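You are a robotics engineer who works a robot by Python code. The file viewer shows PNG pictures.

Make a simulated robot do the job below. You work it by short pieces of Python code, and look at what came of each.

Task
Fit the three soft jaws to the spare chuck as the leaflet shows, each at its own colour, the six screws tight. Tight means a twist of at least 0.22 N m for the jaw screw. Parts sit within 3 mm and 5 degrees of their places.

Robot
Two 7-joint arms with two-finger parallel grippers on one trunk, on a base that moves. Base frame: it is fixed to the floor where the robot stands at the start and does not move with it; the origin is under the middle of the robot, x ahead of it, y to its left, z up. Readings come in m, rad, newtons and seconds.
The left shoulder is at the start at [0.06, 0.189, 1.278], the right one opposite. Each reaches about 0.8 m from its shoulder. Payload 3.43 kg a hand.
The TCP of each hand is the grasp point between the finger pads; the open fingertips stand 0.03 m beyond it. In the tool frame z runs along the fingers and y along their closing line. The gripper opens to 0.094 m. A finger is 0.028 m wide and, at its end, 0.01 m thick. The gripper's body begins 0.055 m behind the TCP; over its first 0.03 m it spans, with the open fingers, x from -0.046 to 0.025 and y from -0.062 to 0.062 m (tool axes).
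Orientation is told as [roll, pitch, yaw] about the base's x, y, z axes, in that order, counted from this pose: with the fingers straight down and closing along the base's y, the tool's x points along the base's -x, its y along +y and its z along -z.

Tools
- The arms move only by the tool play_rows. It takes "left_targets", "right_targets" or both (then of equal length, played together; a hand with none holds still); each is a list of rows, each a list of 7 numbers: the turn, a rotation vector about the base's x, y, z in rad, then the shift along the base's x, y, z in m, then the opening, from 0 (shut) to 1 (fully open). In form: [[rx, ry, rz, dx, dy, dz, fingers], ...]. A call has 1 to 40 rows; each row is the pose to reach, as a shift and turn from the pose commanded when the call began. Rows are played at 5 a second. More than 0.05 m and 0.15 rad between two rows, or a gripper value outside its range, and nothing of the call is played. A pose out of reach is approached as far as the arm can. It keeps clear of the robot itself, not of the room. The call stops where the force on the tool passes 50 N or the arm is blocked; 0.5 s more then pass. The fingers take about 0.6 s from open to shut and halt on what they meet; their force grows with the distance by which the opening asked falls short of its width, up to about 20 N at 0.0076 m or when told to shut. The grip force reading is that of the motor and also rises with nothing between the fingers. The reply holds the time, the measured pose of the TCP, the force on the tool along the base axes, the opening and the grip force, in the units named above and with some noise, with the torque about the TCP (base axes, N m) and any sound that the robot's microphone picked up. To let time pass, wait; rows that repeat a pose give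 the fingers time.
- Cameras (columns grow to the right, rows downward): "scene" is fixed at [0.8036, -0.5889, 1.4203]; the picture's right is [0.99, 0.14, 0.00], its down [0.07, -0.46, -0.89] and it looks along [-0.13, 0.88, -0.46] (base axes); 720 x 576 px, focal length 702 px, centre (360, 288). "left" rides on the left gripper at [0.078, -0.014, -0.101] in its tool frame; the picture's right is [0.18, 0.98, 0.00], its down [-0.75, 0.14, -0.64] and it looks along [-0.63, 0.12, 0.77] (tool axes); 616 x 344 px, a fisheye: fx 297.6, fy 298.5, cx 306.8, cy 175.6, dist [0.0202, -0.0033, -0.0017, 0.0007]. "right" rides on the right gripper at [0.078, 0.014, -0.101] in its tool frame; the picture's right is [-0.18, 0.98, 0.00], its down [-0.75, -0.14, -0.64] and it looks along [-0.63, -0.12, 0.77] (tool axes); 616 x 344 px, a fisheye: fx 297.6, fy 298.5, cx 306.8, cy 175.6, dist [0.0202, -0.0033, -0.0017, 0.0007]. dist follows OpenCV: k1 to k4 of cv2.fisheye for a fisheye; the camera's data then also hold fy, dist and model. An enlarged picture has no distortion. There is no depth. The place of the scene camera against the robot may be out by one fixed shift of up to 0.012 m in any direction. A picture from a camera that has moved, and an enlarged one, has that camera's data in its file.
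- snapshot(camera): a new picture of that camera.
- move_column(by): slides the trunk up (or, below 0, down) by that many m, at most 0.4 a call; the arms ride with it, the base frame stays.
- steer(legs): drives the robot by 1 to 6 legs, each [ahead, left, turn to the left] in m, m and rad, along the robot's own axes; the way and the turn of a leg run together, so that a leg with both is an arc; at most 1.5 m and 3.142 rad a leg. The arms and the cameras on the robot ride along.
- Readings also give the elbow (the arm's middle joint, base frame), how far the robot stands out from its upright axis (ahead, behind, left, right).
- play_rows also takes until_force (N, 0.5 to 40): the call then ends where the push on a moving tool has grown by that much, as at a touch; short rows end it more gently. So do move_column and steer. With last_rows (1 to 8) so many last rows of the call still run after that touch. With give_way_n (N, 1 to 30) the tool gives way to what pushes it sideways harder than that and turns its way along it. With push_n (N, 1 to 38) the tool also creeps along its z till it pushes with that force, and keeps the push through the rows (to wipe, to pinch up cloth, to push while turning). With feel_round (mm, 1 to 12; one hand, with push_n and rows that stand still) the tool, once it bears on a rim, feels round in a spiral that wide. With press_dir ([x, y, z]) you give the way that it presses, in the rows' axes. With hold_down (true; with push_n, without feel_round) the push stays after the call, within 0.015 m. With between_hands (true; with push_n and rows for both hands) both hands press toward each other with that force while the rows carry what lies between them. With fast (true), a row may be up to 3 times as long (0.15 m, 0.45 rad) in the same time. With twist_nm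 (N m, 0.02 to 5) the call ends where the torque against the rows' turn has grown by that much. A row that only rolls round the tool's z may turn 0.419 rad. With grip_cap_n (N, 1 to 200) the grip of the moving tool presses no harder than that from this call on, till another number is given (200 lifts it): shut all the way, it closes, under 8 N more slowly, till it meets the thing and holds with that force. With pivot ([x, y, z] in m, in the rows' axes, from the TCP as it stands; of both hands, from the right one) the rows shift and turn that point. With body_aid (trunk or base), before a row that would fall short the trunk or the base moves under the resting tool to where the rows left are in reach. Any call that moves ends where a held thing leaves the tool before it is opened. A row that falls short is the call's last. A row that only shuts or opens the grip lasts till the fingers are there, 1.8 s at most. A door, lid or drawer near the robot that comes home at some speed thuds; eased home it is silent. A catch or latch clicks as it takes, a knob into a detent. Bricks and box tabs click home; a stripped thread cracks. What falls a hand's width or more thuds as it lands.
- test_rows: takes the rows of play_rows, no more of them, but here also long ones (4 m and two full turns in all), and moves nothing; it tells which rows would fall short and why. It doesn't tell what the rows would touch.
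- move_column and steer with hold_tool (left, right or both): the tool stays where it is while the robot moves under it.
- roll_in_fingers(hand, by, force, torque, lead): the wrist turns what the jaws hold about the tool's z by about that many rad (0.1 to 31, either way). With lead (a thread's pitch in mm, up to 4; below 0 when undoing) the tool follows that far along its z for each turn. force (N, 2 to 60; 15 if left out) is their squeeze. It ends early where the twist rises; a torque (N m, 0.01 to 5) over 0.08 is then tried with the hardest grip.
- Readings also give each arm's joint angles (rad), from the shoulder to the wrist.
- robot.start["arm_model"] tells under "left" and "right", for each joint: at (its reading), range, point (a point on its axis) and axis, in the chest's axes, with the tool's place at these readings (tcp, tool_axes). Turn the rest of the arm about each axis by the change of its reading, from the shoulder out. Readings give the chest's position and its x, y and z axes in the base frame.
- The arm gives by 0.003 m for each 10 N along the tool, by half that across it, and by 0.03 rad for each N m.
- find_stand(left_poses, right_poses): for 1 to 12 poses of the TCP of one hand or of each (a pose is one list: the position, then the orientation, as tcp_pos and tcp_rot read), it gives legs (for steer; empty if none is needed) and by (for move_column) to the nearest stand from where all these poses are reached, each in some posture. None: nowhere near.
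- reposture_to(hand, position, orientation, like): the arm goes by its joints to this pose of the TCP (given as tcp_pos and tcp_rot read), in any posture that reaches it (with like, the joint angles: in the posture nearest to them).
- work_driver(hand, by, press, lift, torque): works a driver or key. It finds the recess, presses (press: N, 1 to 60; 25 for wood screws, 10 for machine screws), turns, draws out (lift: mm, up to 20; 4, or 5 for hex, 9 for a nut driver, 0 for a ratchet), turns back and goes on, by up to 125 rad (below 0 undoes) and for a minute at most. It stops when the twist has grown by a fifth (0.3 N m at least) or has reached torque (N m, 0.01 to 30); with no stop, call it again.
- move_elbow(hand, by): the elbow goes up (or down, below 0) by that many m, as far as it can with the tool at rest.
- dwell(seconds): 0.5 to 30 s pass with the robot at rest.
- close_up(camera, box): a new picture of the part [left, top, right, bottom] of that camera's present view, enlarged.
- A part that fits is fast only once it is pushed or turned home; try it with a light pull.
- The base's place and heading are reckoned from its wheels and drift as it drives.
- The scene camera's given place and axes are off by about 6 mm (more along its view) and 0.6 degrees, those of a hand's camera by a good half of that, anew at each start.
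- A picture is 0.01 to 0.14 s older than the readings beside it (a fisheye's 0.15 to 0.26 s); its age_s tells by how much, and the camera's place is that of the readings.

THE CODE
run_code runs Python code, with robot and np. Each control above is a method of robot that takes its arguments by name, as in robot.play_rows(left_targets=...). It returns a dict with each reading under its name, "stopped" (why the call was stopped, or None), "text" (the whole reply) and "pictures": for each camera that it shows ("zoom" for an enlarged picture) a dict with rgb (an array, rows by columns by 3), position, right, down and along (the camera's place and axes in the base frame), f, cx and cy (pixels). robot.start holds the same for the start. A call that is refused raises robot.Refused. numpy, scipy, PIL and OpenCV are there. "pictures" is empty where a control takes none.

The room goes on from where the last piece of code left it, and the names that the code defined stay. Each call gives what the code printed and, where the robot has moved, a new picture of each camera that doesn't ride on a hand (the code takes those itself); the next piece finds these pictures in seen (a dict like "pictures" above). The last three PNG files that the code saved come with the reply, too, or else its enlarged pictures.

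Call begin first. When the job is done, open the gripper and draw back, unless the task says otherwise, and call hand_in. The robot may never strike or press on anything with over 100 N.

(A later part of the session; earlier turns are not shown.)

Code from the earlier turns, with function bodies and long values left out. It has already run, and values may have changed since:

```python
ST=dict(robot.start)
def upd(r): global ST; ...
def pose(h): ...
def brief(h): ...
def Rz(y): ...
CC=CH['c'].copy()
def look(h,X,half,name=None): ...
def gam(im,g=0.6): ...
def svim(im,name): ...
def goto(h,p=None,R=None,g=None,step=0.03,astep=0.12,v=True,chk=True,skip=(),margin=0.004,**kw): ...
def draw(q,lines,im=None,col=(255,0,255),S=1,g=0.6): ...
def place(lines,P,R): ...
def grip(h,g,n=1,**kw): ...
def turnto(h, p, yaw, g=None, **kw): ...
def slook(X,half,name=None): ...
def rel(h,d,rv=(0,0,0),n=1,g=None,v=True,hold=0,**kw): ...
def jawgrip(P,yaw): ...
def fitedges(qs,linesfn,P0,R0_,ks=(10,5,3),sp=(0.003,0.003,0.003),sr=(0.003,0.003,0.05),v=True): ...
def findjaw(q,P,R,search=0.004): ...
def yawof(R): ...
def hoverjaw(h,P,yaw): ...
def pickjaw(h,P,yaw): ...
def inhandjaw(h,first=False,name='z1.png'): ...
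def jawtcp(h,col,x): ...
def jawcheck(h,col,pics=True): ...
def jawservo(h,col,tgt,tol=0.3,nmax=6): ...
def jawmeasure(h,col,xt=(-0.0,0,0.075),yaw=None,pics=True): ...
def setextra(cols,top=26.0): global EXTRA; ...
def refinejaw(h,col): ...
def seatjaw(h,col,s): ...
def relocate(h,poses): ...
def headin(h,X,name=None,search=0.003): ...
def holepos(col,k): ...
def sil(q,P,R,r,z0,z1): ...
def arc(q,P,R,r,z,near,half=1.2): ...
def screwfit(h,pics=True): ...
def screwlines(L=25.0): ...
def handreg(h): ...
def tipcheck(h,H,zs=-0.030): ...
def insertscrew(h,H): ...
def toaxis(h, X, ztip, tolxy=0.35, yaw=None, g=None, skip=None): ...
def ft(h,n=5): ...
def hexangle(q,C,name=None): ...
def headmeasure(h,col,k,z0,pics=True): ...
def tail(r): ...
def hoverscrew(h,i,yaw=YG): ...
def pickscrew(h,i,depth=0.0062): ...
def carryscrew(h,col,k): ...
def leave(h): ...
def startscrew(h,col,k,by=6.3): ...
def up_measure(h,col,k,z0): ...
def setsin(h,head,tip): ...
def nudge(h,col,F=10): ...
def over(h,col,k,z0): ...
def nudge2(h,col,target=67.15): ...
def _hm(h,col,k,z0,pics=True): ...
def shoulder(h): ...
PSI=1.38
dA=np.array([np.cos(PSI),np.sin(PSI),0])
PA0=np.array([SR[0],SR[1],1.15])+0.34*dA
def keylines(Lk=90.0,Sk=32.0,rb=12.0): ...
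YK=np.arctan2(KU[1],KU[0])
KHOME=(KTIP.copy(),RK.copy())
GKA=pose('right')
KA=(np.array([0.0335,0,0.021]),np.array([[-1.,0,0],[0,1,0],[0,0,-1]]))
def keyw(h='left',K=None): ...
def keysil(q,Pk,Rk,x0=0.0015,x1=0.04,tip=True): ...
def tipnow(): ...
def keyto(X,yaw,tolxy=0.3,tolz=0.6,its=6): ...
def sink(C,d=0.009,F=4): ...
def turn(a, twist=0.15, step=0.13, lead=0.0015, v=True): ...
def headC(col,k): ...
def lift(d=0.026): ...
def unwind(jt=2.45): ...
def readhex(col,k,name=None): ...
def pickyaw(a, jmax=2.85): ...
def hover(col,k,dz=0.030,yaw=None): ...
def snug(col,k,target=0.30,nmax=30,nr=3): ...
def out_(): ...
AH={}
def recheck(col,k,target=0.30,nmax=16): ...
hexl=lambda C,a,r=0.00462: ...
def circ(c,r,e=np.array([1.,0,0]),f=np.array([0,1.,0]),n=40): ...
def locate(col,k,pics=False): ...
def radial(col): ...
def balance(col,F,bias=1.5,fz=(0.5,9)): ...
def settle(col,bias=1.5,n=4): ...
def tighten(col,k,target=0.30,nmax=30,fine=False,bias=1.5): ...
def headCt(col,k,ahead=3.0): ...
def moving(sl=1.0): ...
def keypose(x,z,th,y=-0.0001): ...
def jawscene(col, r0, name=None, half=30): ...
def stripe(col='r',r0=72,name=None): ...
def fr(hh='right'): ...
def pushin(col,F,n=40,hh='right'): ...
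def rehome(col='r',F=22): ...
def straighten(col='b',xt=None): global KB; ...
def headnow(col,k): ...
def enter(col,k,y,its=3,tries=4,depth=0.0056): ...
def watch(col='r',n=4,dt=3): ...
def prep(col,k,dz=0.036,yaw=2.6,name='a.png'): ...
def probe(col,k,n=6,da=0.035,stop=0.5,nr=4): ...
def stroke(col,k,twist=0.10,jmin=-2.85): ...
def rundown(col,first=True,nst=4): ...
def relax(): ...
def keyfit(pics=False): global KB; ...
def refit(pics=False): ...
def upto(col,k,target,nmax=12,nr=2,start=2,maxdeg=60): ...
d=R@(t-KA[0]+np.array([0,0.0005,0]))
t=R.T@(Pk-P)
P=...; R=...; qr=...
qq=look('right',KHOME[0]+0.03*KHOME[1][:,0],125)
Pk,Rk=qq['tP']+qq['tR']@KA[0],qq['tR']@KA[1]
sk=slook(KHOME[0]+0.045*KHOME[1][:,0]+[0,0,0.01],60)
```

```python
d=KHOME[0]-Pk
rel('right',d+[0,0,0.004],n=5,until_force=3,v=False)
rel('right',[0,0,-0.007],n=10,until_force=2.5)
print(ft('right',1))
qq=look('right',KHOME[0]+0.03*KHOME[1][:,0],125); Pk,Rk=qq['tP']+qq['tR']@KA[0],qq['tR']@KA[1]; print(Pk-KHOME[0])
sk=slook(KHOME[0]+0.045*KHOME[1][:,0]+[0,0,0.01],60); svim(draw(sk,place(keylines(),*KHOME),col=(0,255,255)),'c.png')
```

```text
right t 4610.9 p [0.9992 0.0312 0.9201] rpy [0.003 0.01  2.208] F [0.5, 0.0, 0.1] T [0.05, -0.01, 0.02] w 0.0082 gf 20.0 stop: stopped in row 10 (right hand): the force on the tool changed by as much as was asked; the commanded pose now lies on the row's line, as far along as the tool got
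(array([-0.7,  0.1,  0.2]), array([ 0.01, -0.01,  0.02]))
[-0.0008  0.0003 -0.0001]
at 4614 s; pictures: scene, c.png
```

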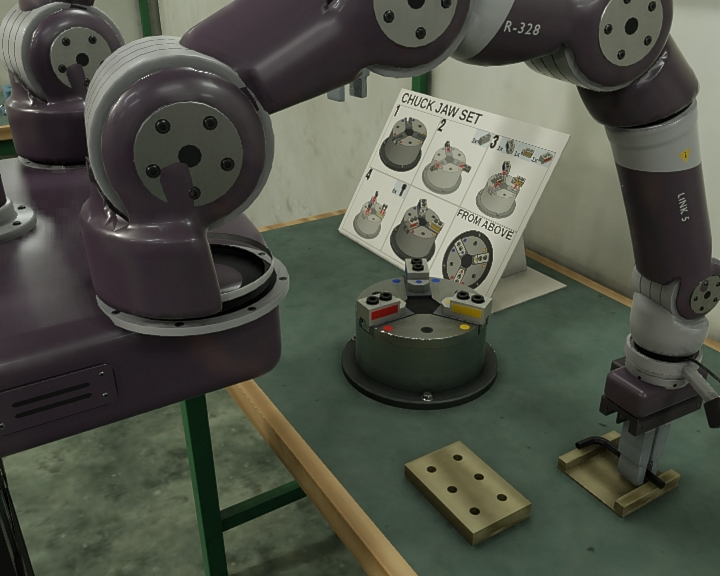

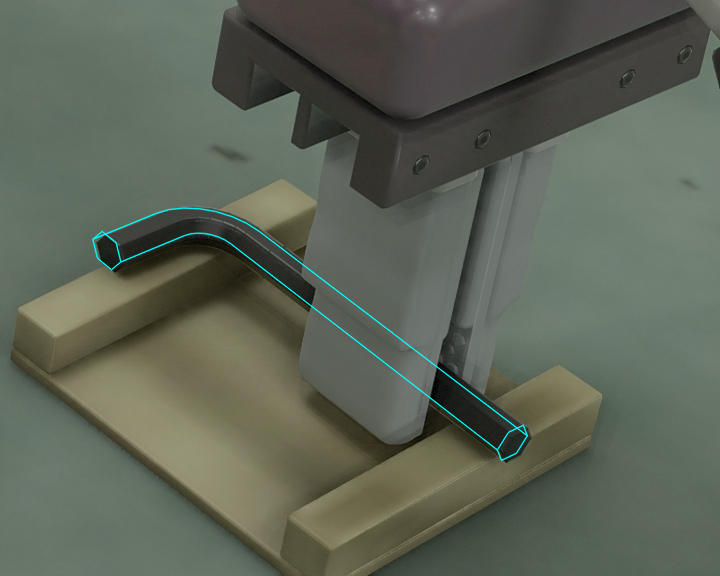

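```python
grip('right',0.3,2); rel('right',[0,0,0.05],n=4,until_force=5,v=False)
goto('right',[0.96,0.02,1.09],None,g=0.8,v=False); turnto('right',np.array([0.90,-0.08,1.12]),0.9,g=1.0)
sk=slook(KHOME[0]+0.045*KHOME[1][:,0],50); svim(draw(sk,place(keylines(),*KHOME),col=(0,255,255)),'c.png')
print({k:round(float(np.degrees(v)),1) for k,v in AH.items()})
for col,yw in (('b',2.9),('r',2.6),('y',2.6)):
    H=headC(col,1); goto('left',H+[0,0,0.135],Rz(yw),g=0.3,step=0.04,v=False); upd(robot.dwell(seconds=0.5))
    locate(col,1); readhex(col,-1); readhex(col,1); print('t',ST['time'])
    if col=='r':
        P,R=pose('left'); svim(gam(look('left',CC+[0,0,0.02],120)['rgb'],0.6),'b.png')
```

```text
right t 4618.3 p [1.0011 0.0288 0.9192] rpy [0.003 0.01  2.208] F [-0.7, 0.0, -0.2] T [0.02, -0.01, 0.0] w 0.0279 gf 0.0 stop: None
right t 4626.8 p [ 0.9001 -0.0804  1.1187] rpy [ 0.002 -0.004  0.901] F [-0.3, -1.2, 0.4] T [0.0, -0.02, 0.01] w 0.0941 gf 0.0 stop: None
{('r', -1): 48.8, ('r', 1): 50.9, ('b', -1): 43.5, ('b', 1): 54.8, ('y', -1): 47.5, ('y', 1): 45.6}
b 1 head-hole [ 0.24 -0.38  4.95] jaw [67.25 -0.23 25.93] yaw -0.0107
hex b -1 44.3 strength 0.12
hex b 1 0.1 strength 0.12
t 4631.5
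r 1 head-hole [0.4  0.42 4.91] jaw [67.35 -0.27 25.88] yaw -0.0086
hex r -1 51.6 strength 0.17
hex r 1 52.7 strength 0.12
t 4644.4
y 1 head-hole [-0.74  0.09  4.84] jaw [67.61 -0.18 25.9 ] yaw -0.008
hex y -1 51.4 strength 0.2
hex y 1 48.3 strength 0.17
t 4659.1
at 4669 s; pictures: scene, c.png, b.png
```

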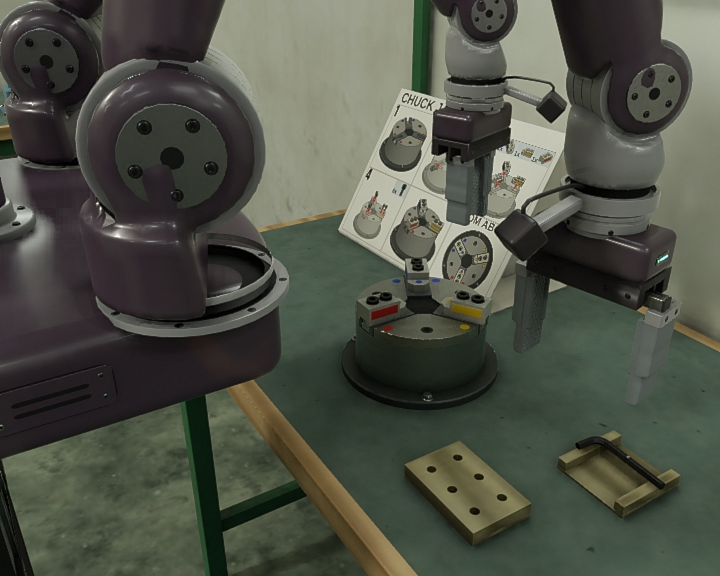

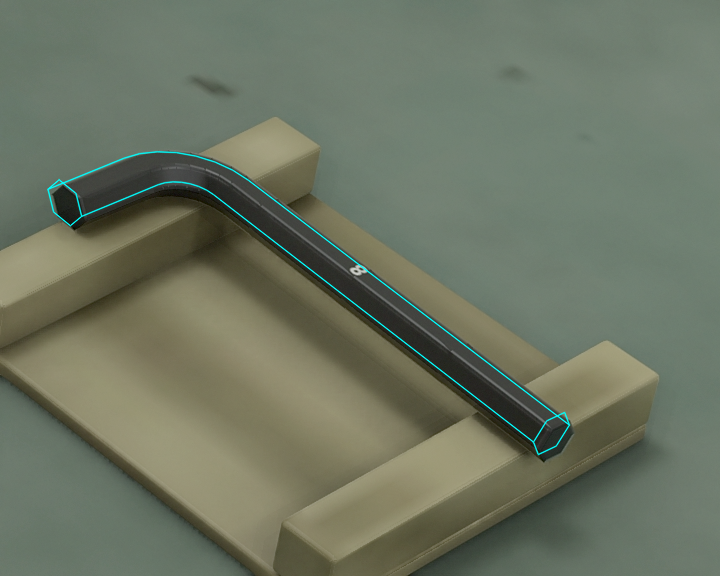

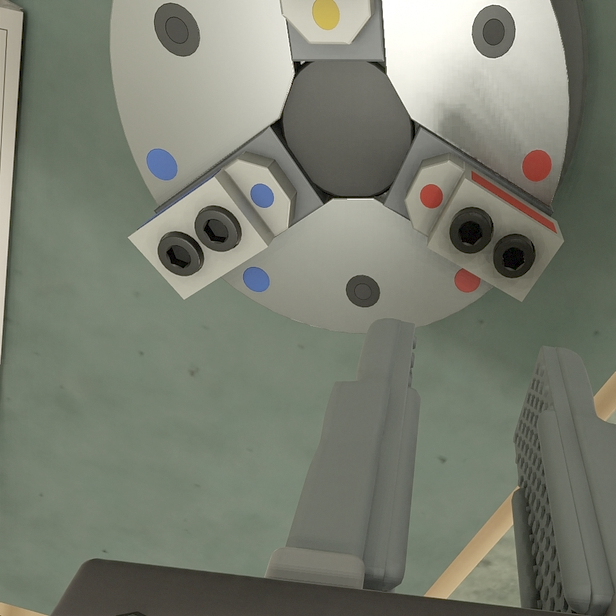

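```python
goto('left',np.array([0.70,0.30,1.18]),Rz(2.2),step=0.04,v=False); turnto('left',np.array([0.53,0.41,1.15]),1.2,g=1.0)
goto('right',np.array([0.89,-0.12,1.15]),Rz(0.5),g=1.0)
print(stripe('r'),stripe('y'))
svim(gam(slook(CC+[0,0,0.0],62)['rgb'],0.7),'c.png')
```

```text
left t 4678.4 p [0.5308 0.4071 1.1519] rpy [0.005 0.003 1.201] F [-0.2, -0.5, -0.8] T [-0.06, -0.01, 0.03] w 0.0936 gf 0.0 stop: None
right t 4680.3 p [ 0.8903 -0.1198  1.1492] rpy [0.003 0.002 0.499] F [0.6, -0.4, -0.9] T [0.02, -0.01, 0.0] w 0.0941 gf 0.1 stop: None
[68.853  15.     15.9629] [ 68.6276 -15.      15.7287]
at 4682 s; pictures: scene, c.png
```

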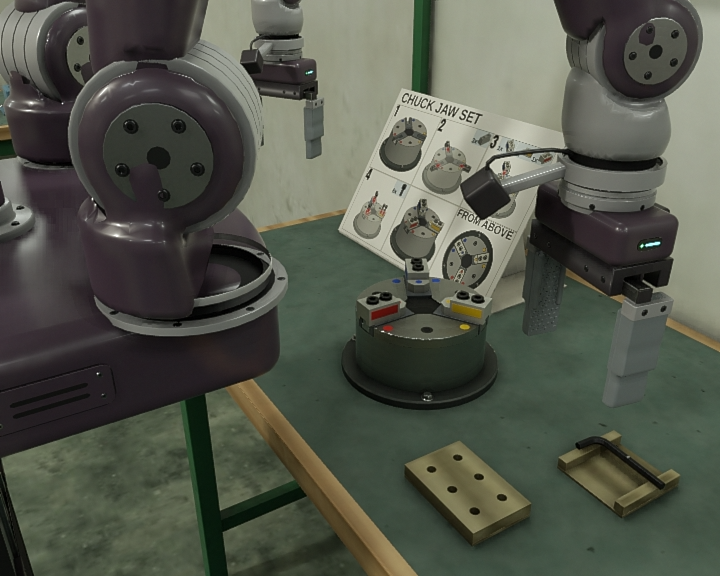

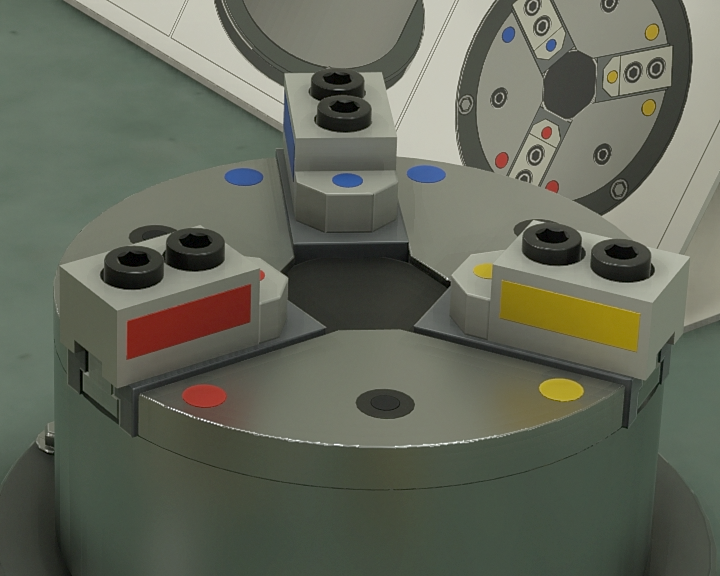

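Request:
hand_in()

```text
Handed in.
```

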